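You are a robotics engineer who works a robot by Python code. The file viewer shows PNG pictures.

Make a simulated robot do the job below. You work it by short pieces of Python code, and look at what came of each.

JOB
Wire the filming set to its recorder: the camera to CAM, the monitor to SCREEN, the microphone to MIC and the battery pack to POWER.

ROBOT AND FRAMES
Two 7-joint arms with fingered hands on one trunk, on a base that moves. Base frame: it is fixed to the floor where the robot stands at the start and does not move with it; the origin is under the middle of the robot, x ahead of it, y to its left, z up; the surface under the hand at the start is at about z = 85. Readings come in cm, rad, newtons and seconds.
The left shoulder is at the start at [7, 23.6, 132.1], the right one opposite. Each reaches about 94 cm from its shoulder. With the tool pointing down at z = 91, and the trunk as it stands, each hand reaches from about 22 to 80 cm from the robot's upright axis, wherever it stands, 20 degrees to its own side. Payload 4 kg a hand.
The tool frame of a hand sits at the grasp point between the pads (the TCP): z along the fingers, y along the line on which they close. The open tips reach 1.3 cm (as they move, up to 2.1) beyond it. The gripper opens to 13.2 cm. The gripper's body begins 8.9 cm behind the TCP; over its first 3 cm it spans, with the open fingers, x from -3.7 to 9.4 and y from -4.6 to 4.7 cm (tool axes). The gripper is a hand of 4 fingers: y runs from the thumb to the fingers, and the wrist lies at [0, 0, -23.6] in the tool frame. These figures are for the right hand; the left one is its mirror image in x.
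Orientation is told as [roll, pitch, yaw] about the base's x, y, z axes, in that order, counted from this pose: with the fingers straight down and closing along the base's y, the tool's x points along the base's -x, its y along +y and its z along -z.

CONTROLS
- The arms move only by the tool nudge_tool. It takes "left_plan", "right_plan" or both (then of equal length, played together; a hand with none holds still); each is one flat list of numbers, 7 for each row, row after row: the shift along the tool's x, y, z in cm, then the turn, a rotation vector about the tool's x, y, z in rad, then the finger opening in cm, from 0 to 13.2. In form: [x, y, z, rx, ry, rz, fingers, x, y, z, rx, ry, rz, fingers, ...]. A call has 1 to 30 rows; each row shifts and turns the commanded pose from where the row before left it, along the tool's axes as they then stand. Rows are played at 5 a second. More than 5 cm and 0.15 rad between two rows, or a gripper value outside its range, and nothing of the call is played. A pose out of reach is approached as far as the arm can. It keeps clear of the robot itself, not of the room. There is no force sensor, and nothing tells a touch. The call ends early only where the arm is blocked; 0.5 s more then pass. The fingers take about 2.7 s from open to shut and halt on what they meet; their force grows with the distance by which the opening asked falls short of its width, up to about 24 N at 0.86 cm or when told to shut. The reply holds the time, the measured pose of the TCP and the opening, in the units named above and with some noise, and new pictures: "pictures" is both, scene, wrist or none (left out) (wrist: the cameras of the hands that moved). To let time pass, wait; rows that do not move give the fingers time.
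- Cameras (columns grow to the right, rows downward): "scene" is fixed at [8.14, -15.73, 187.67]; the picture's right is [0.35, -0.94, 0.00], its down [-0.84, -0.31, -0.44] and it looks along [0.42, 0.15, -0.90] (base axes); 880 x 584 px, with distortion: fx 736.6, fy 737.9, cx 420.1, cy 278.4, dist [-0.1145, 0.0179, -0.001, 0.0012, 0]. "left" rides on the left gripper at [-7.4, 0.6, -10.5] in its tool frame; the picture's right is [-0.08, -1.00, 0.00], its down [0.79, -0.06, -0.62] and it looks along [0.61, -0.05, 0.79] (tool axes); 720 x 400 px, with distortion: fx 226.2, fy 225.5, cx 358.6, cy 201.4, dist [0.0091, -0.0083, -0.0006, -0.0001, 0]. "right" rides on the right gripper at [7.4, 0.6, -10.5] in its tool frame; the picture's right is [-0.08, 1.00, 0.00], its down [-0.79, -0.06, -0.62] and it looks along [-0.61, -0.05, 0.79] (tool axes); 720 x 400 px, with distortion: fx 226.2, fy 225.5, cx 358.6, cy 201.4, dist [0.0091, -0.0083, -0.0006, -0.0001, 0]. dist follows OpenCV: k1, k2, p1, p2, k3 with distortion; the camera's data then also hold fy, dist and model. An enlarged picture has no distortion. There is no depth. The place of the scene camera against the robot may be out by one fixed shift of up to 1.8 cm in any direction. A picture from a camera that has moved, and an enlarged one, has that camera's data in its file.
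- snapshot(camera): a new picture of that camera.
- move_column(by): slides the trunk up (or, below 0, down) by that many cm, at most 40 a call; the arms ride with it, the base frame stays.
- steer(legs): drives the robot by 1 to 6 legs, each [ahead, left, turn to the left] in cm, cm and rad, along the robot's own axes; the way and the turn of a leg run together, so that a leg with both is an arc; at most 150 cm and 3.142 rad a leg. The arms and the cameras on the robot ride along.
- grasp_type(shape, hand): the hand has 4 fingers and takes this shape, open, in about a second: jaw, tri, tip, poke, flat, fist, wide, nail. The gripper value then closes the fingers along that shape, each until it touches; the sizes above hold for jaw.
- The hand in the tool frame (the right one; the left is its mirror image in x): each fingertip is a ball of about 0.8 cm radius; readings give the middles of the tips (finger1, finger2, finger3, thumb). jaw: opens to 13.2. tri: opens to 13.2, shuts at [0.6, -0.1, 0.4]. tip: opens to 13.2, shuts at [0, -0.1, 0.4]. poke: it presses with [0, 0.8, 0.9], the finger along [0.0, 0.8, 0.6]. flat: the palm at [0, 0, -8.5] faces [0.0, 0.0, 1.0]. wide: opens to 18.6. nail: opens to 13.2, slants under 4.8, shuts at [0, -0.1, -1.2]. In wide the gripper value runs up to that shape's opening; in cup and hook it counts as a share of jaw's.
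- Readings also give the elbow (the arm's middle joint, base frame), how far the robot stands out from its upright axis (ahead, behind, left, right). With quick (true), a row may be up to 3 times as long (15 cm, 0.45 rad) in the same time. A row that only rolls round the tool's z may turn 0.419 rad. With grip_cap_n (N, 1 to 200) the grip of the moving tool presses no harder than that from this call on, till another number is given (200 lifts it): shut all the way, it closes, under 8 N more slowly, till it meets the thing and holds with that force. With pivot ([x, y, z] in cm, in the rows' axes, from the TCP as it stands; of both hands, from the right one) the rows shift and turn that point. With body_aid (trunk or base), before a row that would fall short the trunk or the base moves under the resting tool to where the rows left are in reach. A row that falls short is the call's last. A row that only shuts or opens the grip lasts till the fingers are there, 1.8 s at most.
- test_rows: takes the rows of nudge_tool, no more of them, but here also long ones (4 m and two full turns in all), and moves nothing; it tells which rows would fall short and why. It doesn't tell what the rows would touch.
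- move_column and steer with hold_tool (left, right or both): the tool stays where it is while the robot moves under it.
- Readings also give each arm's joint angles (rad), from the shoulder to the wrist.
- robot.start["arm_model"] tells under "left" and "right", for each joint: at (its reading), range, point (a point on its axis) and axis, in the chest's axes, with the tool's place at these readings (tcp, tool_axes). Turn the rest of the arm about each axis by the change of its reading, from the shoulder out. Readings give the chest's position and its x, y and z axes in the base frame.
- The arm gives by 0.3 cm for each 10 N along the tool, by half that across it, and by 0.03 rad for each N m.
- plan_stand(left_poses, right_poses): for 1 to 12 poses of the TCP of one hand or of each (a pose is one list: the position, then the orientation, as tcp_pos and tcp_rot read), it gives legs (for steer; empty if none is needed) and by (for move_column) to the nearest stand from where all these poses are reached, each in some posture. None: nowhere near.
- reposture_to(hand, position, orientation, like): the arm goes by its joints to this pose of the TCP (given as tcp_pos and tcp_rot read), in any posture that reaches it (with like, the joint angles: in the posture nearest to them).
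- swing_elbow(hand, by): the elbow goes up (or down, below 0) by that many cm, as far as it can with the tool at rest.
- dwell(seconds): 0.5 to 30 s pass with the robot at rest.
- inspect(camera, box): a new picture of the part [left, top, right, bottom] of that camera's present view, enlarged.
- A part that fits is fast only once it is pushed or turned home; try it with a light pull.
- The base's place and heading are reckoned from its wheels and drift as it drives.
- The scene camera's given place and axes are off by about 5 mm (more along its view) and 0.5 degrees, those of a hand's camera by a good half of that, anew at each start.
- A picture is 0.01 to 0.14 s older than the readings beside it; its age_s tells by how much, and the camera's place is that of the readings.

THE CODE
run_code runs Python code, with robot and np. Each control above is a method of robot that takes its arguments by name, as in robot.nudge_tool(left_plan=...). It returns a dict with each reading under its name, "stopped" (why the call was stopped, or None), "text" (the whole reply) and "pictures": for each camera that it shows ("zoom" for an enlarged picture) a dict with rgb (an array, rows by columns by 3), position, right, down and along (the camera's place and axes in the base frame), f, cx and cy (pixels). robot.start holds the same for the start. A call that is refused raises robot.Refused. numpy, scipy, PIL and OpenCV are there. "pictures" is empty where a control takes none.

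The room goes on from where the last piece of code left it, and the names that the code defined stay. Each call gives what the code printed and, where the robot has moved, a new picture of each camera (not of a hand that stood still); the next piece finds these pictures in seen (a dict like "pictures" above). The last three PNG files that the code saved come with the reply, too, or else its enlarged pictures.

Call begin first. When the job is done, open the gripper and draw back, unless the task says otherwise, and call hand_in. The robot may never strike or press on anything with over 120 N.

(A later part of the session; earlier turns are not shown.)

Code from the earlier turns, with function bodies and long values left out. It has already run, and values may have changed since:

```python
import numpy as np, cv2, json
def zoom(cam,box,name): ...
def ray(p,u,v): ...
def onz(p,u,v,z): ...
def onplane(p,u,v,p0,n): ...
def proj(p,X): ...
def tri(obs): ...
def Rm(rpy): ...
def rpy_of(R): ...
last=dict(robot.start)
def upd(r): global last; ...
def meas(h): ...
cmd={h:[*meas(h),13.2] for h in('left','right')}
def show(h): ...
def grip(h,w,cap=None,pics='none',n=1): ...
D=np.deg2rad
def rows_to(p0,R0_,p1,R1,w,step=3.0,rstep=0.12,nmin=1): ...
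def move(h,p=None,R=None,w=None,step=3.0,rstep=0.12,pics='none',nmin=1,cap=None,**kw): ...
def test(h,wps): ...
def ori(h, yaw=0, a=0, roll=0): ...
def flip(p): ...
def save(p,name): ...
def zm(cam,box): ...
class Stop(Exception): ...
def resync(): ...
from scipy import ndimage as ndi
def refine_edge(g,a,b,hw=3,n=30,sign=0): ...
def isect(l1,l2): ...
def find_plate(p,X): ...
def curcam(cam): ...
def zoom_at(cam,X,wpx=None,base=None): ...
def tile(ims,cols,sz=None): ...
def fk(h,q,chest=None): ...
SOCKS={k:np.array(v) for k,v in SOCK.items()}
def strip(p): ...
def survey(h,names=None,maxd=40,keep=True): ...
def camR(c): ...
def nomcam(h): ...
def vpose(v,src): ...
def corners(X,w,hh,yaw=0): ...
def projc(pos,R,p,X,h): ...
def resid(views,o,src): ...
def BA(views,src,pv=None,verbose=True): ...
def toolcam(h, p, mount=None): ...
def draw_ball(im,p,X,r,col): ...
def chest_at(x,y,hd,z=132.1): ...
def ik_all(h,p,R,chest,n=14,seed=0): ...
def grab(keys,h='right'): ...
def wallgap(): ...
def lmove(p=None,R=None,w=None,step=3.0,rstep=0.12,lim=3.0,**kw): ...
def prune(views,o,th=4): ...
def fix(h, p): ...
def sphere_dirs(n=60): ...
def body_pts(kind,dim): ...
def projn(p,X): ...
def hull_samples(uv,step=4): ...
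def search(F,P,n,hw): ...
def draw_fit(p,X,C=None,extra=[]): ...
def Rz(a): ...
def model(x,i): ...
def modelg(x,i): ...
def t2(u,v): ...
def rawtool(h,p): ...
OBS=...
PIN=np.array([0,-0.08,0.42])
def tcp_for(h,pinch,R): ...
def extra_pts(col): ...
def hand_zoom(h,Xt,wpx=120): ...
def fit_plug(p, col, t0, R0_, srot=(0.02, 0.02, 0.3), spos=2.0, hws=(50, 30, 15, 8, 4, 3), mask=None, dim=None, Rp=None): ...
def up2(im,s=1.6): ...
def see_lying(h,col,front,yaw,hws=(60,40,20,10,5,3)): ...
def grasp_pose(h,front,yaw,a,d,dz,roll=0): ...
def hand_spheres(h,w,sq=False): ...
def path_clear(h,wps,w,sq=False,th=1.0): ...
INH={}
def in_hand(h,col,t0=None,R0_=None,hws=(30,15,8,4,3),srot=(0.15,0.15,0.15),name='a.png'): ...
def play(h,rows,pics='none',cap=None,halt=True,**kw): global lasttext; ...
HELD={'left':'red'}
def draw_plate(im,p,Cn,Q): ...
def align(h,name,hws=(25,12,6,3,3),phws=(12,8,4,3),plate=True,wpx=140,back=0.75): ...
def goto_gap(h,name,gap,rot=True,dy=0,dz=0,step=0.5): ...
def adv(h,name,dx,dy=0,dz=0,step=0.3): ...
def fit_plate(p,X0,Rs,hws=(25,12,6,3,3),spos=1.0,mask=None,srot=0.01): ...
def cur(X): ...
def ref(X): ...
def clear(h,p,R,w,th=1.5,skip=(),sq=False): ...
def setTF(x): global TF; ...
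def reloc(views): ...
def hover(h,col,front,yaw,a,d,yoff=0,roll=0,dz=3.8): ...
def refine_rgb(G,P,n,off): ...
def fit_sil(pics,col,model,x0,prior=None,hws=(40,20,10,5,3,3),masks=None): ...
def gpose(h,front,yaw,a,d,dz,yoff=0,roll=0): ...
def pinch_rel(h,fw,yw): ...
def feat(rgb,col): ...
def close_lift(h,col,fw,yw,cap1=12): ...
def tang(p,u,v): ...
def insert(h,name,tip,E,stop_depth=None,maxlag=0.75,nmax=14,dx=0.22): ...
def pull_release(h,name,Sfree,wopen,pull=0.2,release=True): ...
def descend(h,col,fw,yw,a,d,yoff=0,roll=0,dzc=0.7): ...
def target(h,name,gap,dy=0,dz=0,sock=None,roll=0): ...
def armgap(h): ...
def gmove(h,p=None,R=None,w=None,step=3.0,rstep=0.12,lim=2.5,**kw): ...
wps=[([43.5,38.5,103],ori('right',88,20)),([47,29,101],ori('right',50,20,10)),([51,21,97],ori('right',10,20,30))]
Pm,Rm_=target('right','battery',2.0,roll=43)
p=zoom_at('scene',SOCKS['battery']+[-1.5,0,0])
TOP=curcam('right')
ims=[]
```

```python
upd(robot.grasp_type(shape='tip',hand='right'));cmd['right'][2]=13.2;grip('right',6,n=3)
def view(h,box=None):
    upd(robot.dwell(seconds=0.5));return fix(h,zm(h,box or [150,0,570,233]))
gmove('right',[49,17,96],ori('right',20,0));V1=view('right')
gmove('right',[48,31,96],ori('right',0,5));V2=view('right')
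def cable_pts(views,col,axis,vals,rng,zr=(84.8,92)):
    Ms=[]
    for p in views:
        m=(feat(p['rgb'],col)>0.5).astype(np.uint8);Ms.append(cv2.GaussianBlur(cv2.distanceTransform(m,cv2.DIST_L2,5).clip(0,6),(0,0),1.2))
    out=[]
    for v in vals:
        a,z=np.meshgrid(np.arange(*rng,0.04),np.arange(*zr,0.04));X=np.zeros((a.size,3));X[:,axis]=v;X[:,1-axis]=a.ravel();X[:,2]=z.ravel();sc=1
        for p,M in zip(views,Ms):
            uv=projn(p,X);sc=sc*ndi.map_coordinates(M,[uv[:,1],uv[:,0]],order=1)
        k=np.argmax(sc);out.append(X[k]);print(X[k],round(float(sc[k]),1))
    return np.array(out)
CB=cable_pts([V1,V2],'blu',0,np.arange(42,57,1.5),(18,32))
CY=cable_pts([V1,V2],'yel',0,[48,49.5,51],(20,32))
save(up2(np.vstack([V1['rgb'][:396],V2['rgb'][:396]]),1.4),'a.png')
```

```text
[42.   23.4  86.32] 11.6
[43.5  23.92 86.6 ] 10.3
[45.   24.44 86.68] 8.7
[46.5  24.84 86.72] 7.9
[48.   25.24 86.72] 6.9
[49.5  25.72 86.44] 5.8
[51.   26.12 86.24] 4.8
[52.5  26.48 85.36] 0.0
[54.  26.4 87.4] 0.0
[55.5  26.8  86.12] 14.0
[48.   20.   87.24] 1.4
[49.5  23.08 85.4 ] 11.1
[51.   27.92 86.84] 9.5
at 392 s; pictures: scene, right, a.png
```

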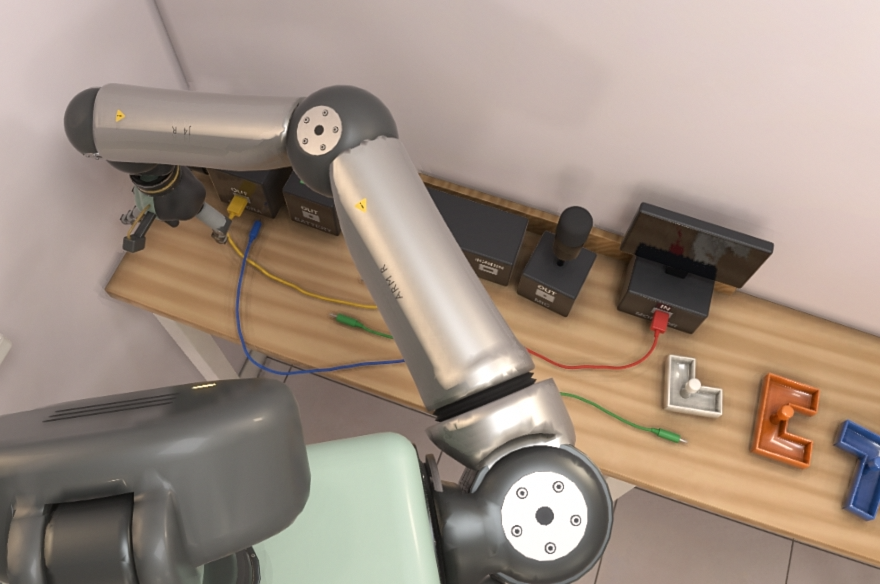

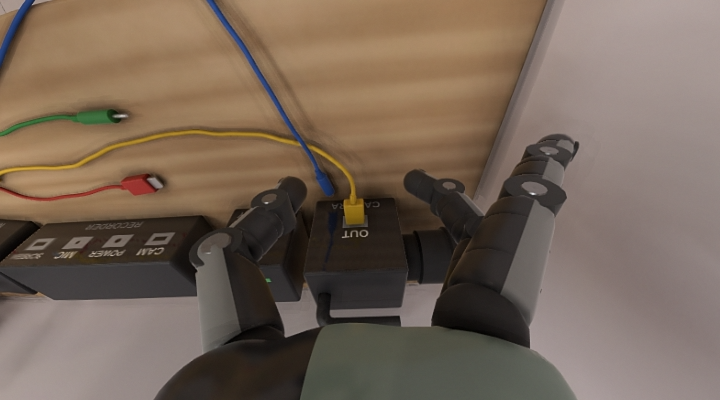

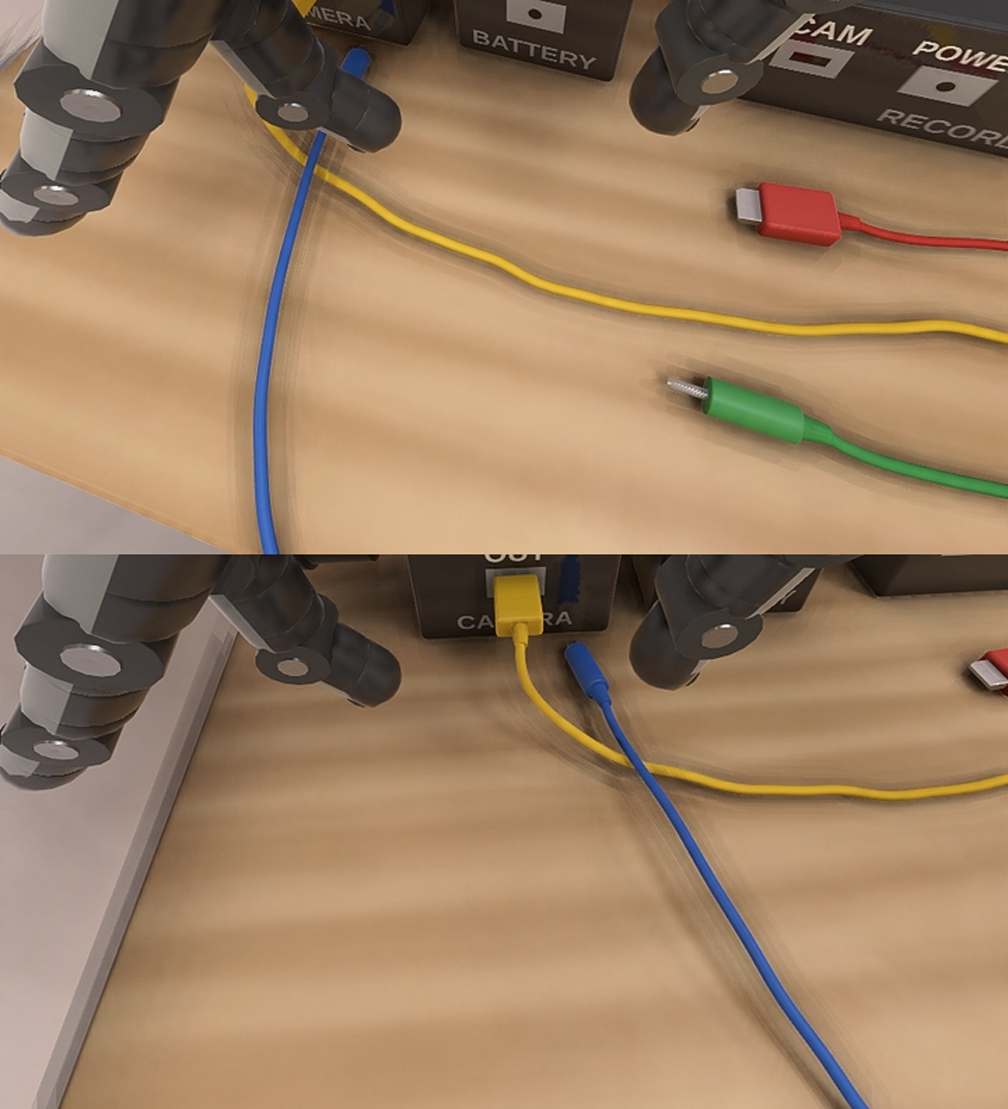

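```python
grip('right',2.2,n=3)
R=ori('right',15,10);P=tcp_for('right',[46.7,24.9,86.75],R)
print(clear('right',P,R,2.2))
gmove('right',P+[0,0,4],R);gmove('right',P,R,step=1);upd(robot.dwell(seconds=0.5))
p=hand_zoom('right',[0,0,0.4],160);i0=p['rgb'][:396]
grip('right',0,cap=10,n=5);print(last['right_width'],last['right_fingertips'])
p=hand_zoom('right',[0,0,0.4],160);save(up2(np.vstack([i0,p['rgb'][:396]]),1.3),'a.png')
```

```text
[('table', 'thumb', 1.13), ('table', 'f2', 1.11)]
0.02 [[2.26, 8.87, -0.19], [-0.02, 0.35, 0.57], [-2.29, 9.1, -0.28], [0.01, -0.83, 0.34]]
at 400 s; pictures: scene, right, a.png
```

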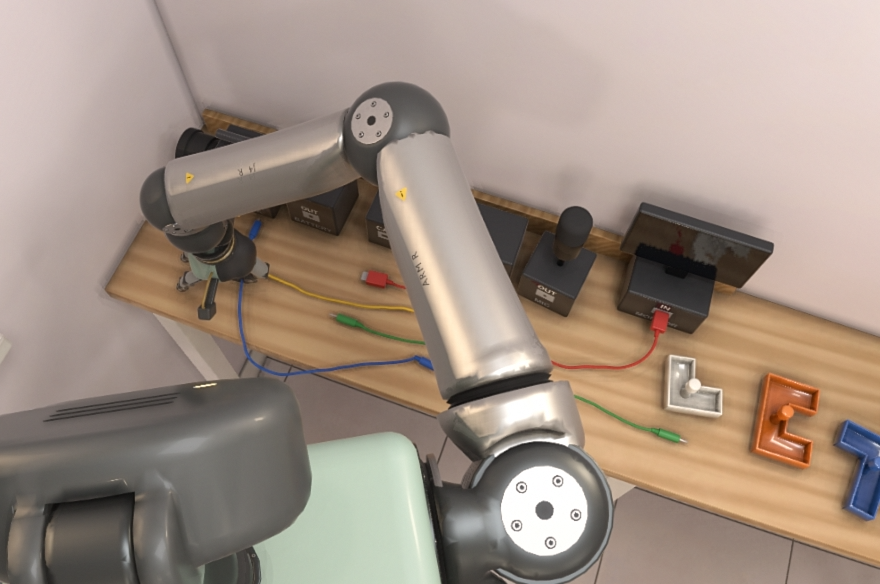

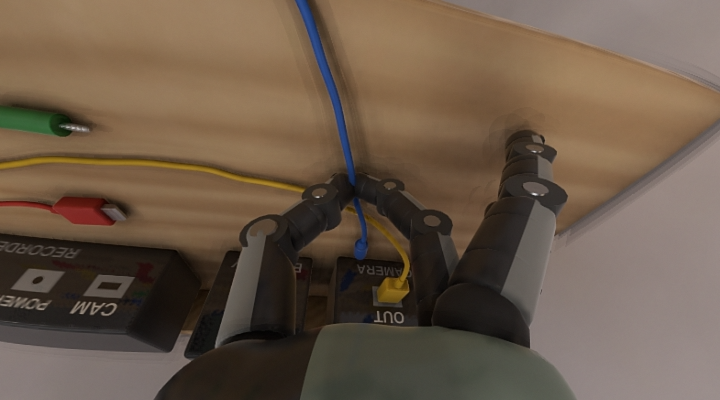

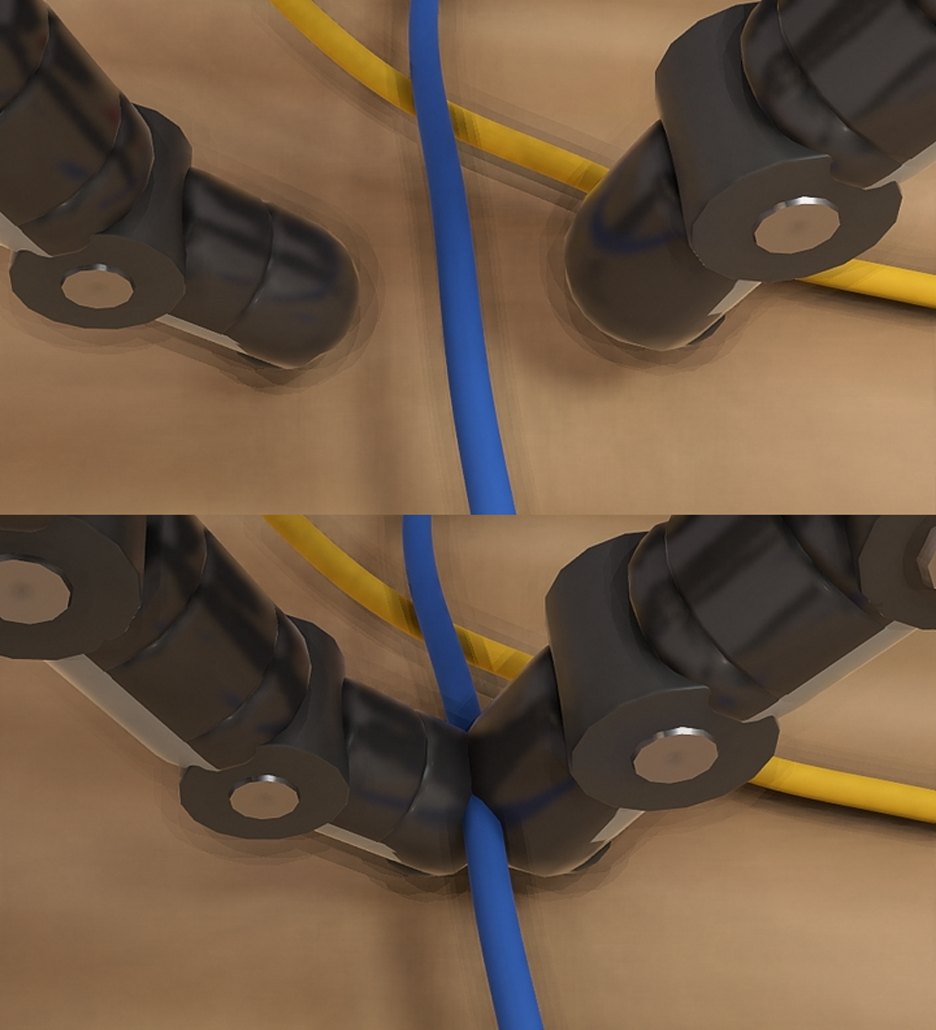

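```python
gmove('right',cmd['right'][0]+[-1.5,-0.3,4],step=0.8);upd(robot.dwell(seconds=0.5));show('right')
save(up2(view('right')['rgb'],1.4),'a.png')
```

```text
right pos [45.22 24.62 91.15] rot [-0.001, -0.173, 0.262] w 0.02 cmd [45.109 24.658 91.164] j [1.822, -0.051, -2.021, 1.588, -1.159, 0.075, 1.88] elb [47.78, -1.93, 133.56] t 403.0
at 404 s; pictures: scene, right, a.png
```

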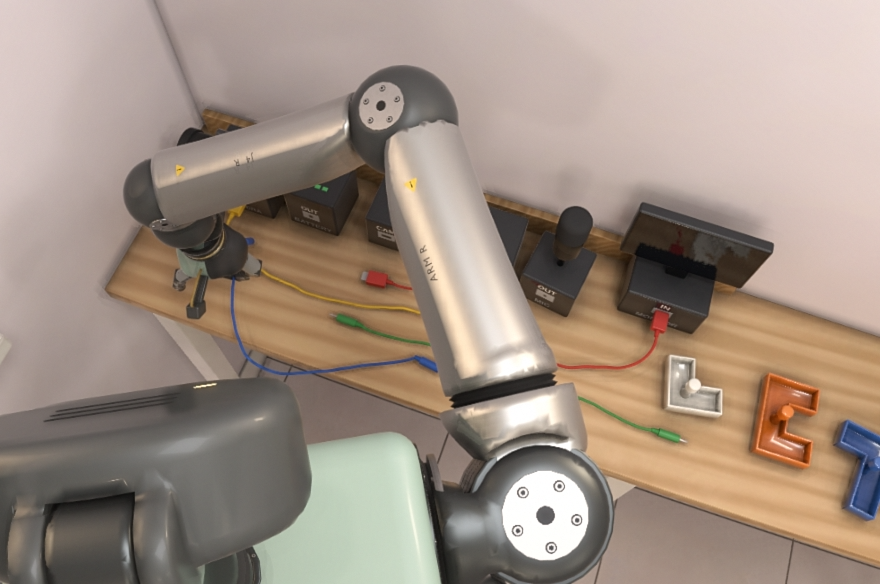

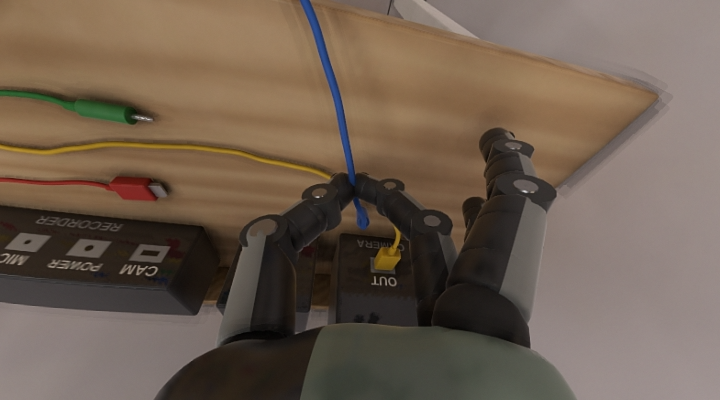

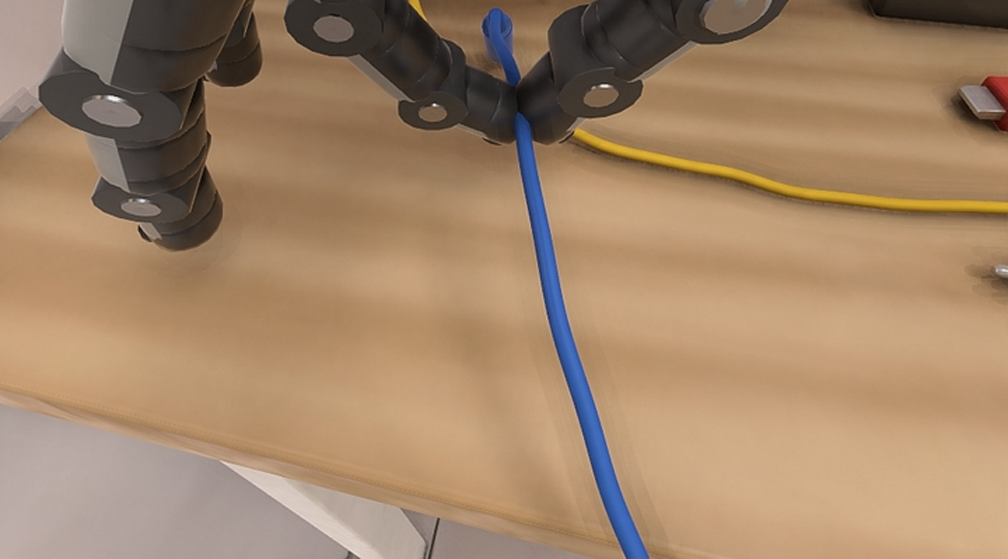

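```python
wps=[([45,25,97],ori('right',20,10)),([43,33,97],ori('right',80,10))]
path_clear('right',wps,0.2,True);test('right',wps)
for p_,R_ in wps: gmove('right',p_,R_,step=1.0,rstep=0.06)
upd(robot.dwell(seconds=1));show('right')
save(up2(view('right')['rgb'],1.4),'a.png')
```

```text
path clearance {}
every row is in reach
right fingertips at the last pose, as now bent (base frame): [[35.2, 32.1, 96.1], [42.9, 33.1, 96.3], [35.9, 36.6, 96.9], [44.0, 32.8, 96.5]]
right pos [43.2  32.87 96.8 ] rot [0.0, -0.172, 1.392] w 0.02 cmd [43. 33. 97.] j [1.977, -0.157, -2.091, 1.428, -0.906, 0.354, 0.782] elb [44.4, 0.34, 138.46] t 413.2
at 414 s; pictures: scene, right, a.png
```

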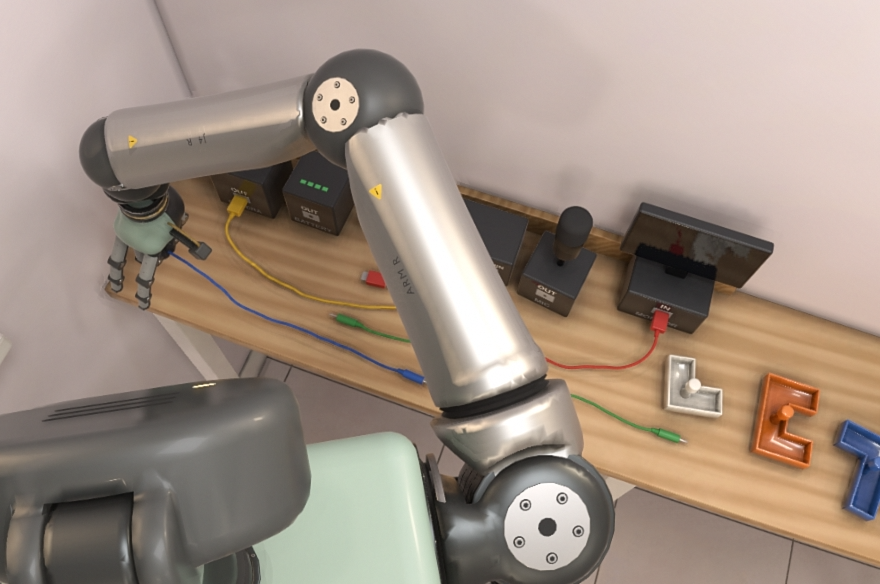

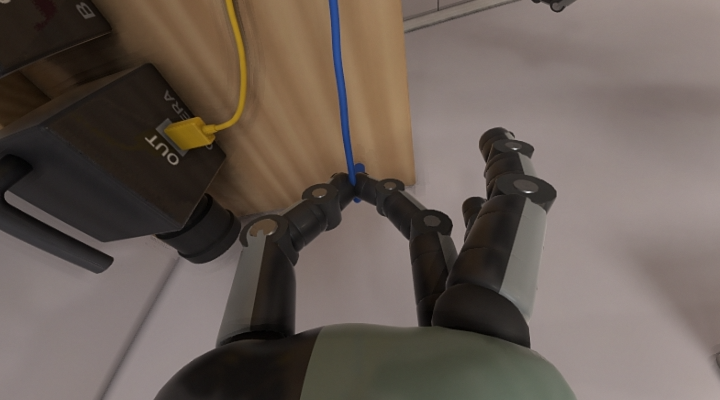

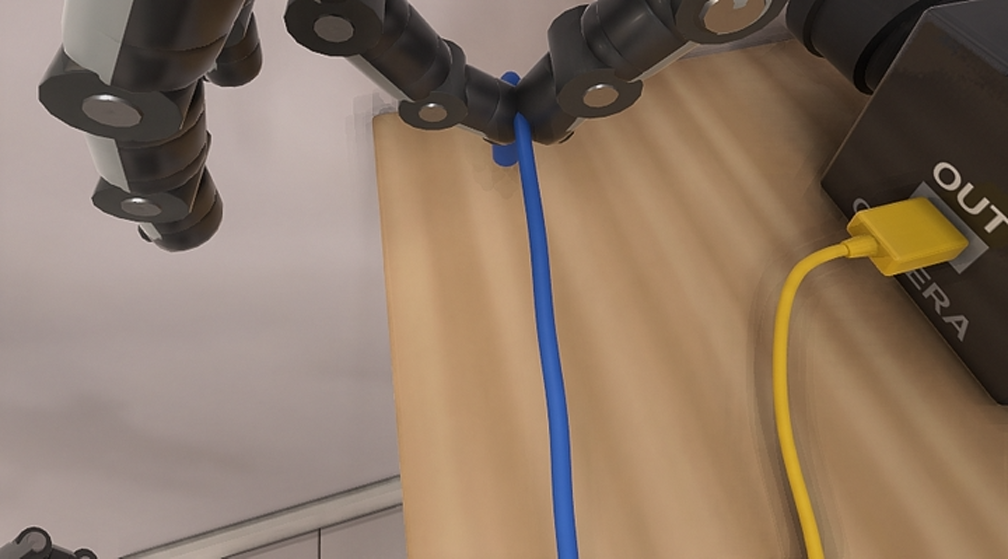

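```python
for p_ in ([44,33,93],[44,31,89.5],[44,29.5,86.9]): gmove('right',p_,step=0.8)
upd(robot.dwell(seconds=0.5));grip('right',2.0,n=3)
gmove('right',[44,30,93],step=1.5);grip('right',5,n=2);gmove('right',[44,37,93],ori('right',85,5))
V=view('right');save(up2(V['rgb'],1.4),'a.png')
def blob(p,col,z=85.4,minr=0.42):
    m=(feat(p['rgb'],col)>0.5).astype(np.uint8);dt=cv2.distanceTransform(m,cv2.DIST_L2,5)
    v,u=np.nonzero(m);X=np.array([onz(p,a,b,z) for a,b in zip(u,v)]);r=dt[v,u]*((X-p['position'])@p['along'])/p['f']
    X=X[r>minr];print('n',len(X));c=X.mean(0);ax=np.linalg.svd(X[:,:2]-c[:2],full_matrices=False)[2][0];print('centre',c,'axis',np.rad2deg(np.arctan2(ax[1],ax[0])));return c,ax
c,ax=blob(V,'blu')
```

```text
n 331
centre [44.205 37.322 85.4  ] axis -46.416849728744744
at 429 s; pictures: scene, right, a.png
```

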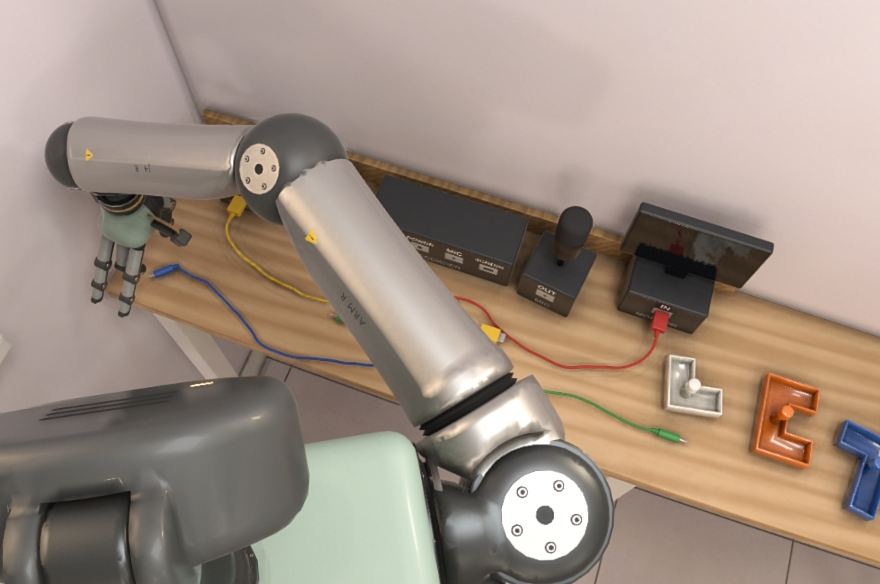

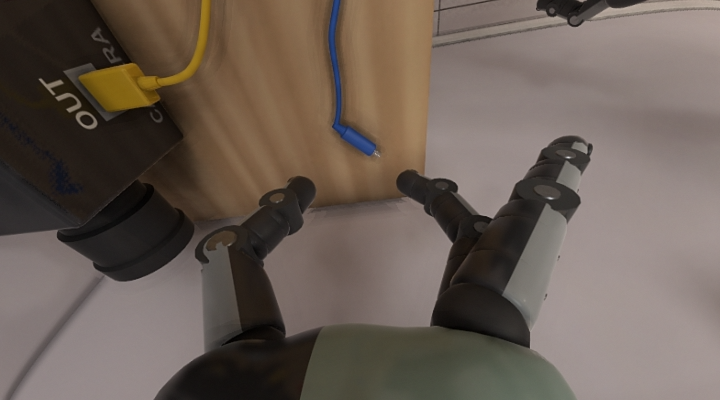

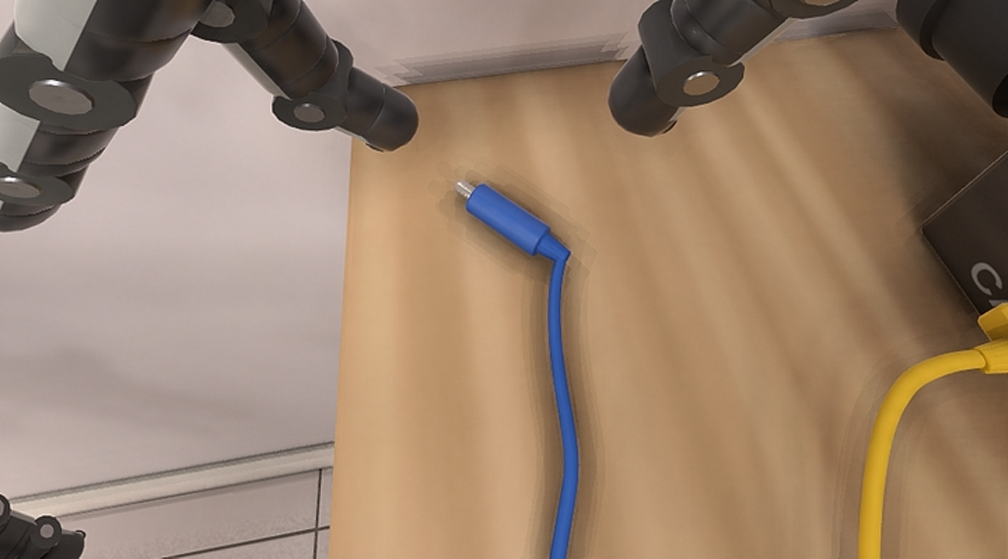

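```python
PIN_TIP=np.array([0,-0.08,0.42]);PIN_NAIL=np.array([0,-0.08,-1.18]);SHAPE={'left':'tip','right':'tip'}
def shape(h,s):
    global PIN
    upd(robot.grasp_type(shape=s,hand=h));cmd[h][2]=13.2;SHAPE[h]=s;PIN=PIN_NAIL if s=='nail' else PIN_TIP
def hand_spheres(h,w,sq=False):
    s=1 if h=='right' else -1;e=(w-1.2)/2;S=[]
    def cap(a,b,r0,r1,tag):
        for t in np.linspace(0,1,7): S.append((*(np.array(a)*(1-t)+np.array(b)*t),r0*(1-t)+r1*t,tag))
    def chain(P,rs,tag):
        for i in range(3): cap(P[i],P[i+1],rs[i],rs[i+1],tag)
    if SHAPE[h]=='nail' and w<5:
        chain([(0,-3.3,-9.5),(0,-5.3-.55*e,-4.6),(0,-3.5-.9*e,-2.3),(0,-1.5-e,-1.25)],[1.3,1.3,1.05,0.9],0)
        chain([(0,3,-9.5),(0,5.2+.55*e,-4.6),(0,3.4+.9*e,-1.9),(0,1.35+e,-1.12)],[1.2,1.2,1.0,0.8],2)
    else:
        chain([(0,-3.3,-9.5),(0,-4.6-.55*e,-4.2),(0,-2.3-.9*e,-2.6),(0,-1.5-e,0.35)],[1.3,1.3,1.05,0.9],0)
        chain([(0,3,-9.5),(0,4.05+.55*e,-4.2),(0,2.65+.9*e,-1.15),(0,1.3+e,0.47)],[1.2,1.2,1.0,0.8],2)
    for x,tag in[(2.3*s,1),(-2.3*s,3)]:
        chain([(x,3,-9.5),(x,5.5,-5.2),(x,6.9,-2.2),(x,7.8,0.42)] if sq else [(x,3,-9.5),(x,6.2,-5.7),(x,8.4,-3.1),(x,9.9,-0.85)],[1.2,1.2,1.0,0.82],tag)
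    for x in(-1.7,0,1.7):
        for y in(-2.7,0,2.7):
            for z in(-10.8,-13): S.append((x,y,z,2.1,4))
    cap((0,0,-16),(0,0,-26),4.0,4.5,5);cap((7.6*s,.6,-10.9),(3*s,.6,-12),2.0,1.2,6)
    return np.array(S)
gmove('right',[44,34,94],ori('right',133,0));shape('right','nail');grip('right',2.3,n=4)
yaw=133.6;front=c+1.5*Rz(D(yaw))[:,0]
fw,yw=hover('right','blu',front,yaw,0,1.8,dz=3.2)
```

```text
at grasp []
path clearance {}
['right hand out of reach, approached as far as the arm can: row 2 (row 2: joint 2 at its end (1 is at the shoulder); short by 1.5 cm and 0.0 rad)']
right pos [44.4  35.48 93.75] rot [0.001, -0.001, 2.327] w 2.35 cmd [44.4  35.48 93.75] j [1.705, -0.405, -1.955, 0.757, -1.351, 0.4, -0.632] elb [39.39, 7.02, 129.07] t 439.0
Traceback (most recent call last):
  File "code74", line 27, in <module>
    fw,yw=hover('right','blu',front,yaw,0,1.8,dz=3.2)
          ~~~~~^^^^^^^^^^^^^^^^^^^^^^^^^^^^^^^^^^^^^^
  File "code53", line 11, in hover
    for p_,R_ in wps: mv(h,p_,R_,step=2.5)
                      ~~^^^^^^^^^^^^^^^^^^
  File "code66", line 17, in gmove
    r=play(h,rows[i:i+n],**kw);i+=n
  File "code35", line 15, in play
    if halt: raise Stop(r['stopped'] or 'short')
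             ^^^^^^^^^^^^^^^^^^^^^^^^^^^^^^^^^^^
Stop: short
at 439 s; pictures: scene, right
```

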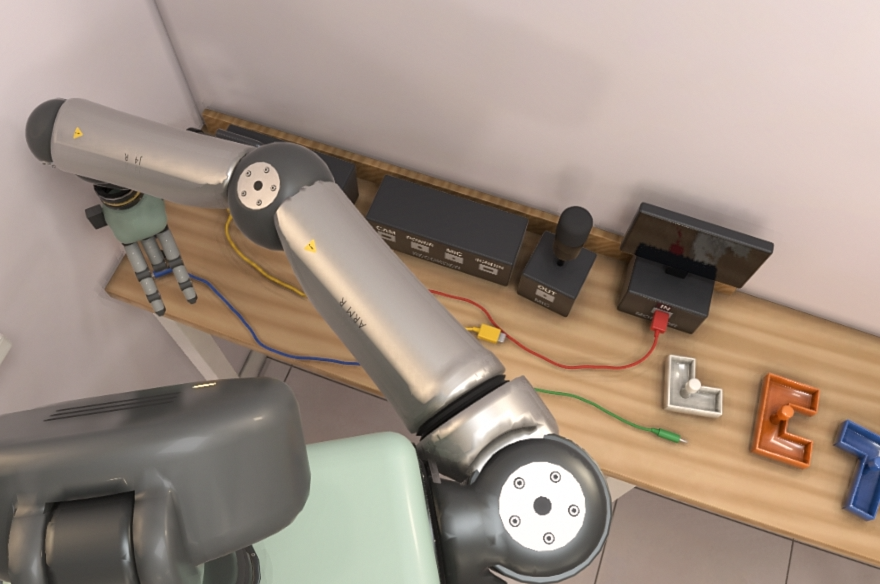

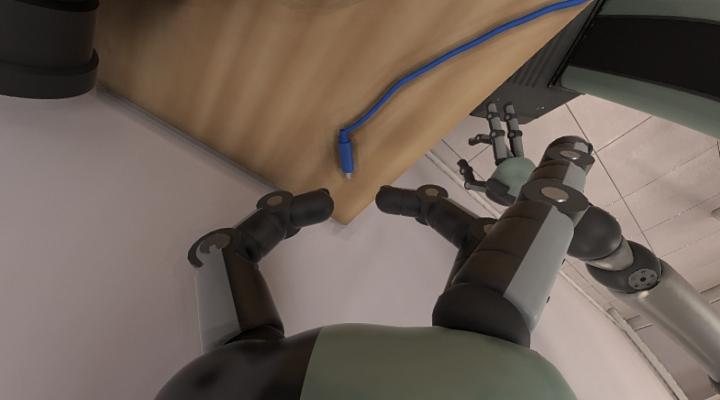

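```python
def steer_world(dx,dy,dth=0,hold=None):
    hd=last['robot x, y, heading'][2];v=Rz(-hd)@[dx,dy,0];kw={'hold_tool':hold} if hold else {}
    r=upd(robot.steer(legs=[[float(v[0]),float(v[1]),float(D(dth))]],**kw));upd(robot.dwell(seconds=1.5));resync();print(last['robot x, y, heading'],last['stands out'])
    if r.get('stopped'): raise Stop(r['stopped'])
steer_world(0,5,hold='right');show('left');show('right')
test('right',[gpose('right',front,yaw,0,1.8,0.5)])
fw,yw=hover('right','blu',front,yaw,0,1.8,dz=3.2)
```

```text
[3.09, -0.35, 0.511] [60.9, 28.8, 44.5, 30.1]
left pos [16.98 36.2  59.98] rot [0.002, 0.346, -2.625] w 3.41 cmd [16.98 36.2  59.98] j [-0.597, 0.417, -0.264, 1.897, -0.03, -0.89, -1.054] elb [-22.55, 28.12, 97.89] t 442.2
right pos [44.39 35.53 93.74] rot [0.001, -0.001, 2.327] w 2.35 cmd [44.39 35.53 93.74] j [1.712, -0.18, -1.84, 1.143, -1.358, 0.248, -0.485] elb [45.13, 7.0, 129.85] t 442.2
every row is in reach
right fingertips at the last pose, as now bent (base frame): [[38.5, 28.2, 86.1], [43.0, 35.6, 85.9], [35.4, 31.6, 86.0], [46.0, 38.5, 86.1]]
at grasp []
path clearance {}
plug front (cmd frame) [43.156 38.573 85.311] yaw 134.22 pitch 0.04 [(157, 0.08)]
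at 447 s; pictures: scene, right, left, a.png
```

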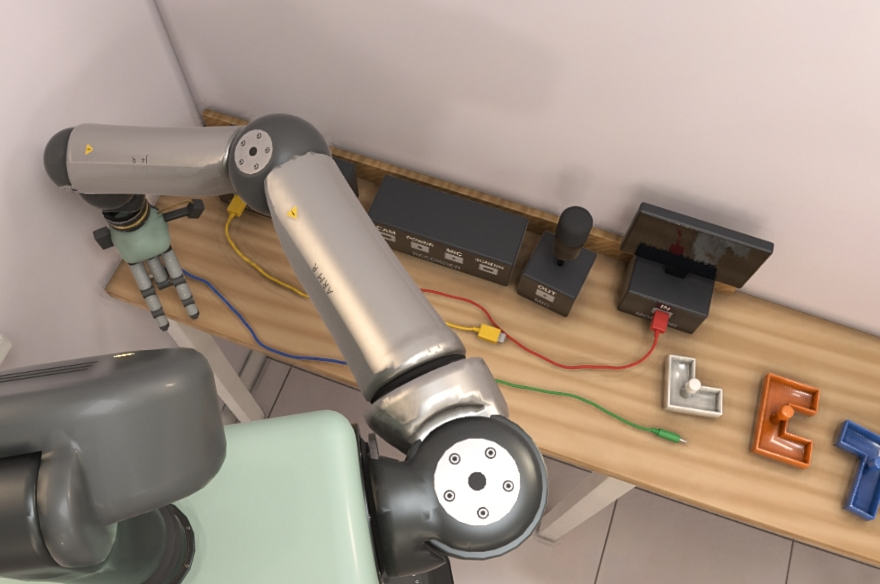

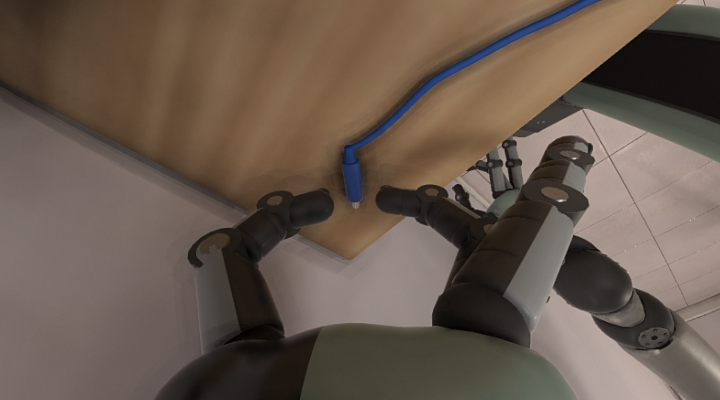

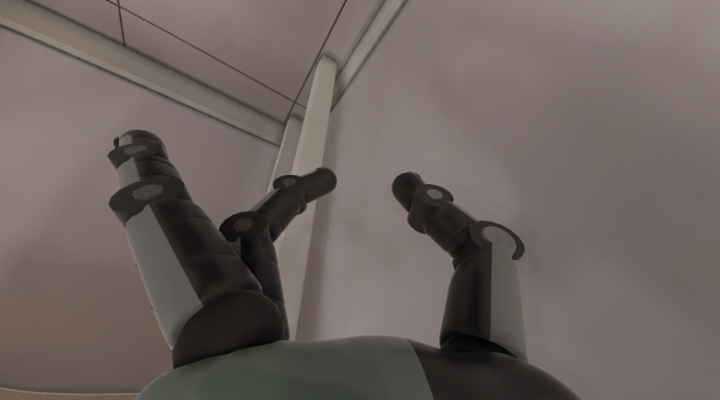

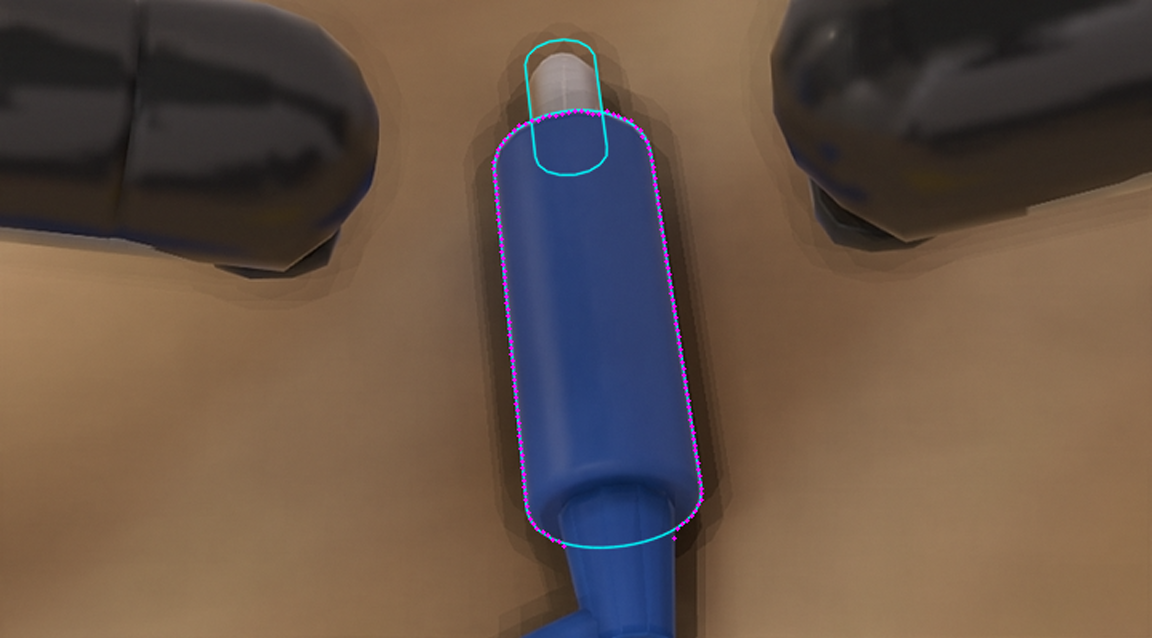

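```python
p=zm('scene',[70,170,220,270]);im=p['rgb'].copy();pf=fix('scene',p);P,R=meas('right')
for X,cc in [((0,0,-12),(255,0,0)),((-4,0,-12),(0,255,0)),((-6,0,-12),(0,255,255)),((-6,0,-15),(255,255,0)),((7.4,.6,-10.5),(255,0,255)),((9.4,.6,-12),(255,255,255))]:
    u,v=projn(pf,ref(P+R@np.array(X))[None])[0];cv2.circle(im,(int(u),int(v)),4,cc,-1)
save(im,'b.png')
fw2,yw2=descend('right','blu',fw,yw,0,1.8,dzc=0.65)
```

```text
[]
plug front (cmd frame) [43.046 38.549 85.324] yaw 133.84 pitch 0.02 [(142, 0.11)]
pinch rel plug front [-1.86  -0.108  1.336] meas-cmd [-0.005 -0.147  0.139]
plug front (cmd frame) [42.984 38.561 85.301] yaw 133.91 pitch -0.04 [(145, 0.13)]
pinch rel plug front [-1.851 -0.034  0.474] meas-cmd [-0.025 -0.106  0.116]
at 451 s; pictures: scene, right, b.png, a.png
```

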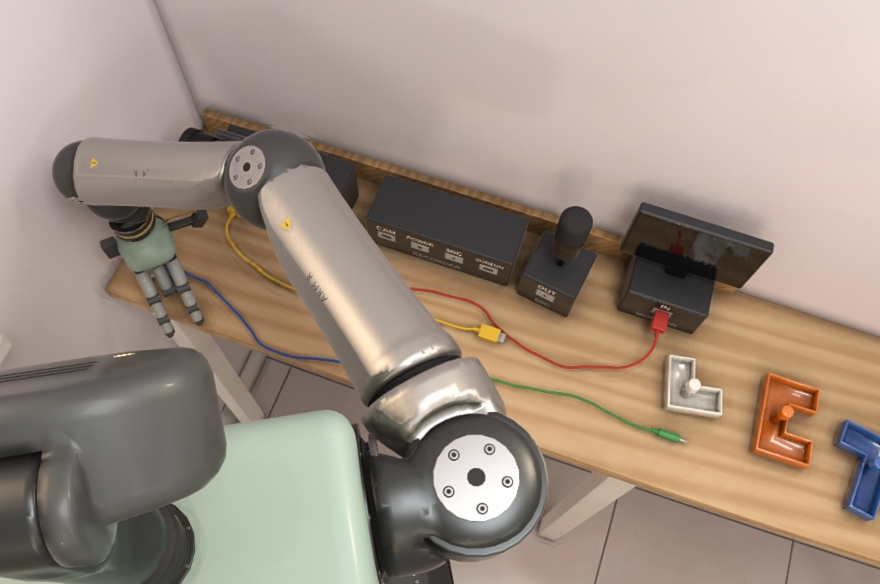

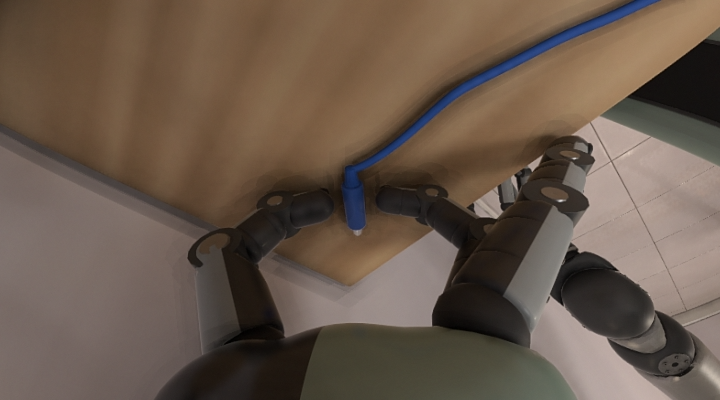

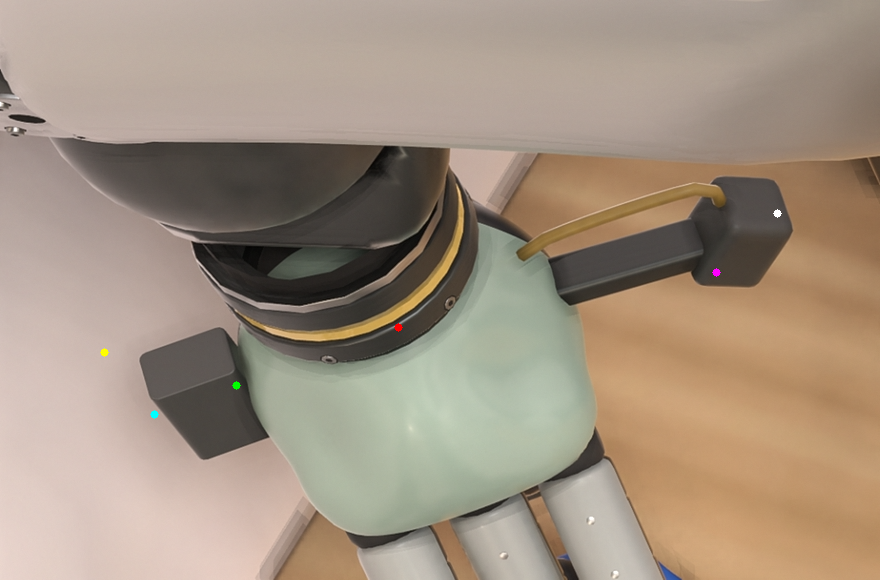

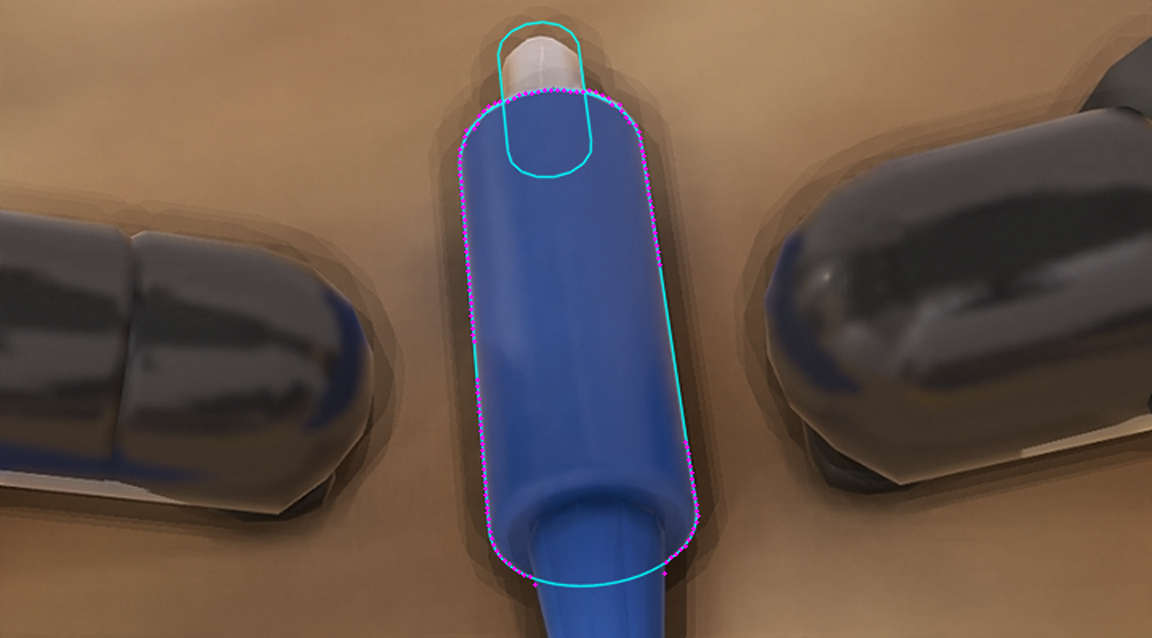

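```python
_hs=hand_spheres
def hand_spheres(h,w,sq=False):
    s=1 if h=='right' else -1
    return np.vstack([_hs(h,w,sq),[(-4.6*s,0,z,1.25,4) for z in(-10.8,-12.3,-13.8)]])
gmove('right',cmd['right'][0]+[0,0,-0.25]);fw2,yw2=see_lying('right','blu',fw2,yw2,hws=(25,15,8,4,3));pinch_rel('right',fw2,yw2)
HELD['right']='blu';INH['right']=(cmd['right'][1].T@(fw2-cmd['right'][0]),cmd['right'][1].T@Rz(D(yw2)))
grip('right',0,cap=5,n=6);print(last['right_width'],last['right_fingertips'])
_,_,i0=in_hand('right','blu',name=None)
gmove('right',cmd['right'][0]+[0,0,1.6],step=0.8);upd(robot.dwell(seconds=1));print(last['right_width'],last['right_fingertips'])
_,_,i1=in_hand('right','blu',name=None)
save(up2(np.vstack([i0[:396],i1[:396]]),1.4),'b.png')
```

```text
plug front (cmd frame) [42.926 38.509 85.109] yaw 133.94 pitch -0.05 [(140, 0.15)]
pinch rel plug front [-1.854 -0.111  0.416] meas-cmd [ 0.105 -0.016  0.336]
0.91 [[2.28, 9.94, -0.82], [-0.01, 0.96, -1.22], [-2.31, 9.38, -0.41], [0.03, -1.5, -1.35]]
in hand [-1.904 -0.152 -0.795] pinch in plug frame [-1.906  0.069  0.375] world rpy [ -0.      0.305 133.767] [(132, 0.35)]
0.82 [[2.3, 8.19, 0.21], [-0.01, 0.96, -1.22], [-2.32, 9.18, -0.3], [0.03, -1.5, -1.35]]
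in hand [-1.936 -0.132 -0.732] pinch in plug frame [-1.937  0.047  0.445] world rpy [ -0.001   0.092 133.692] [(134, 0.57)]
at 456 s; pictures: scene, right, a.png, b.png
```

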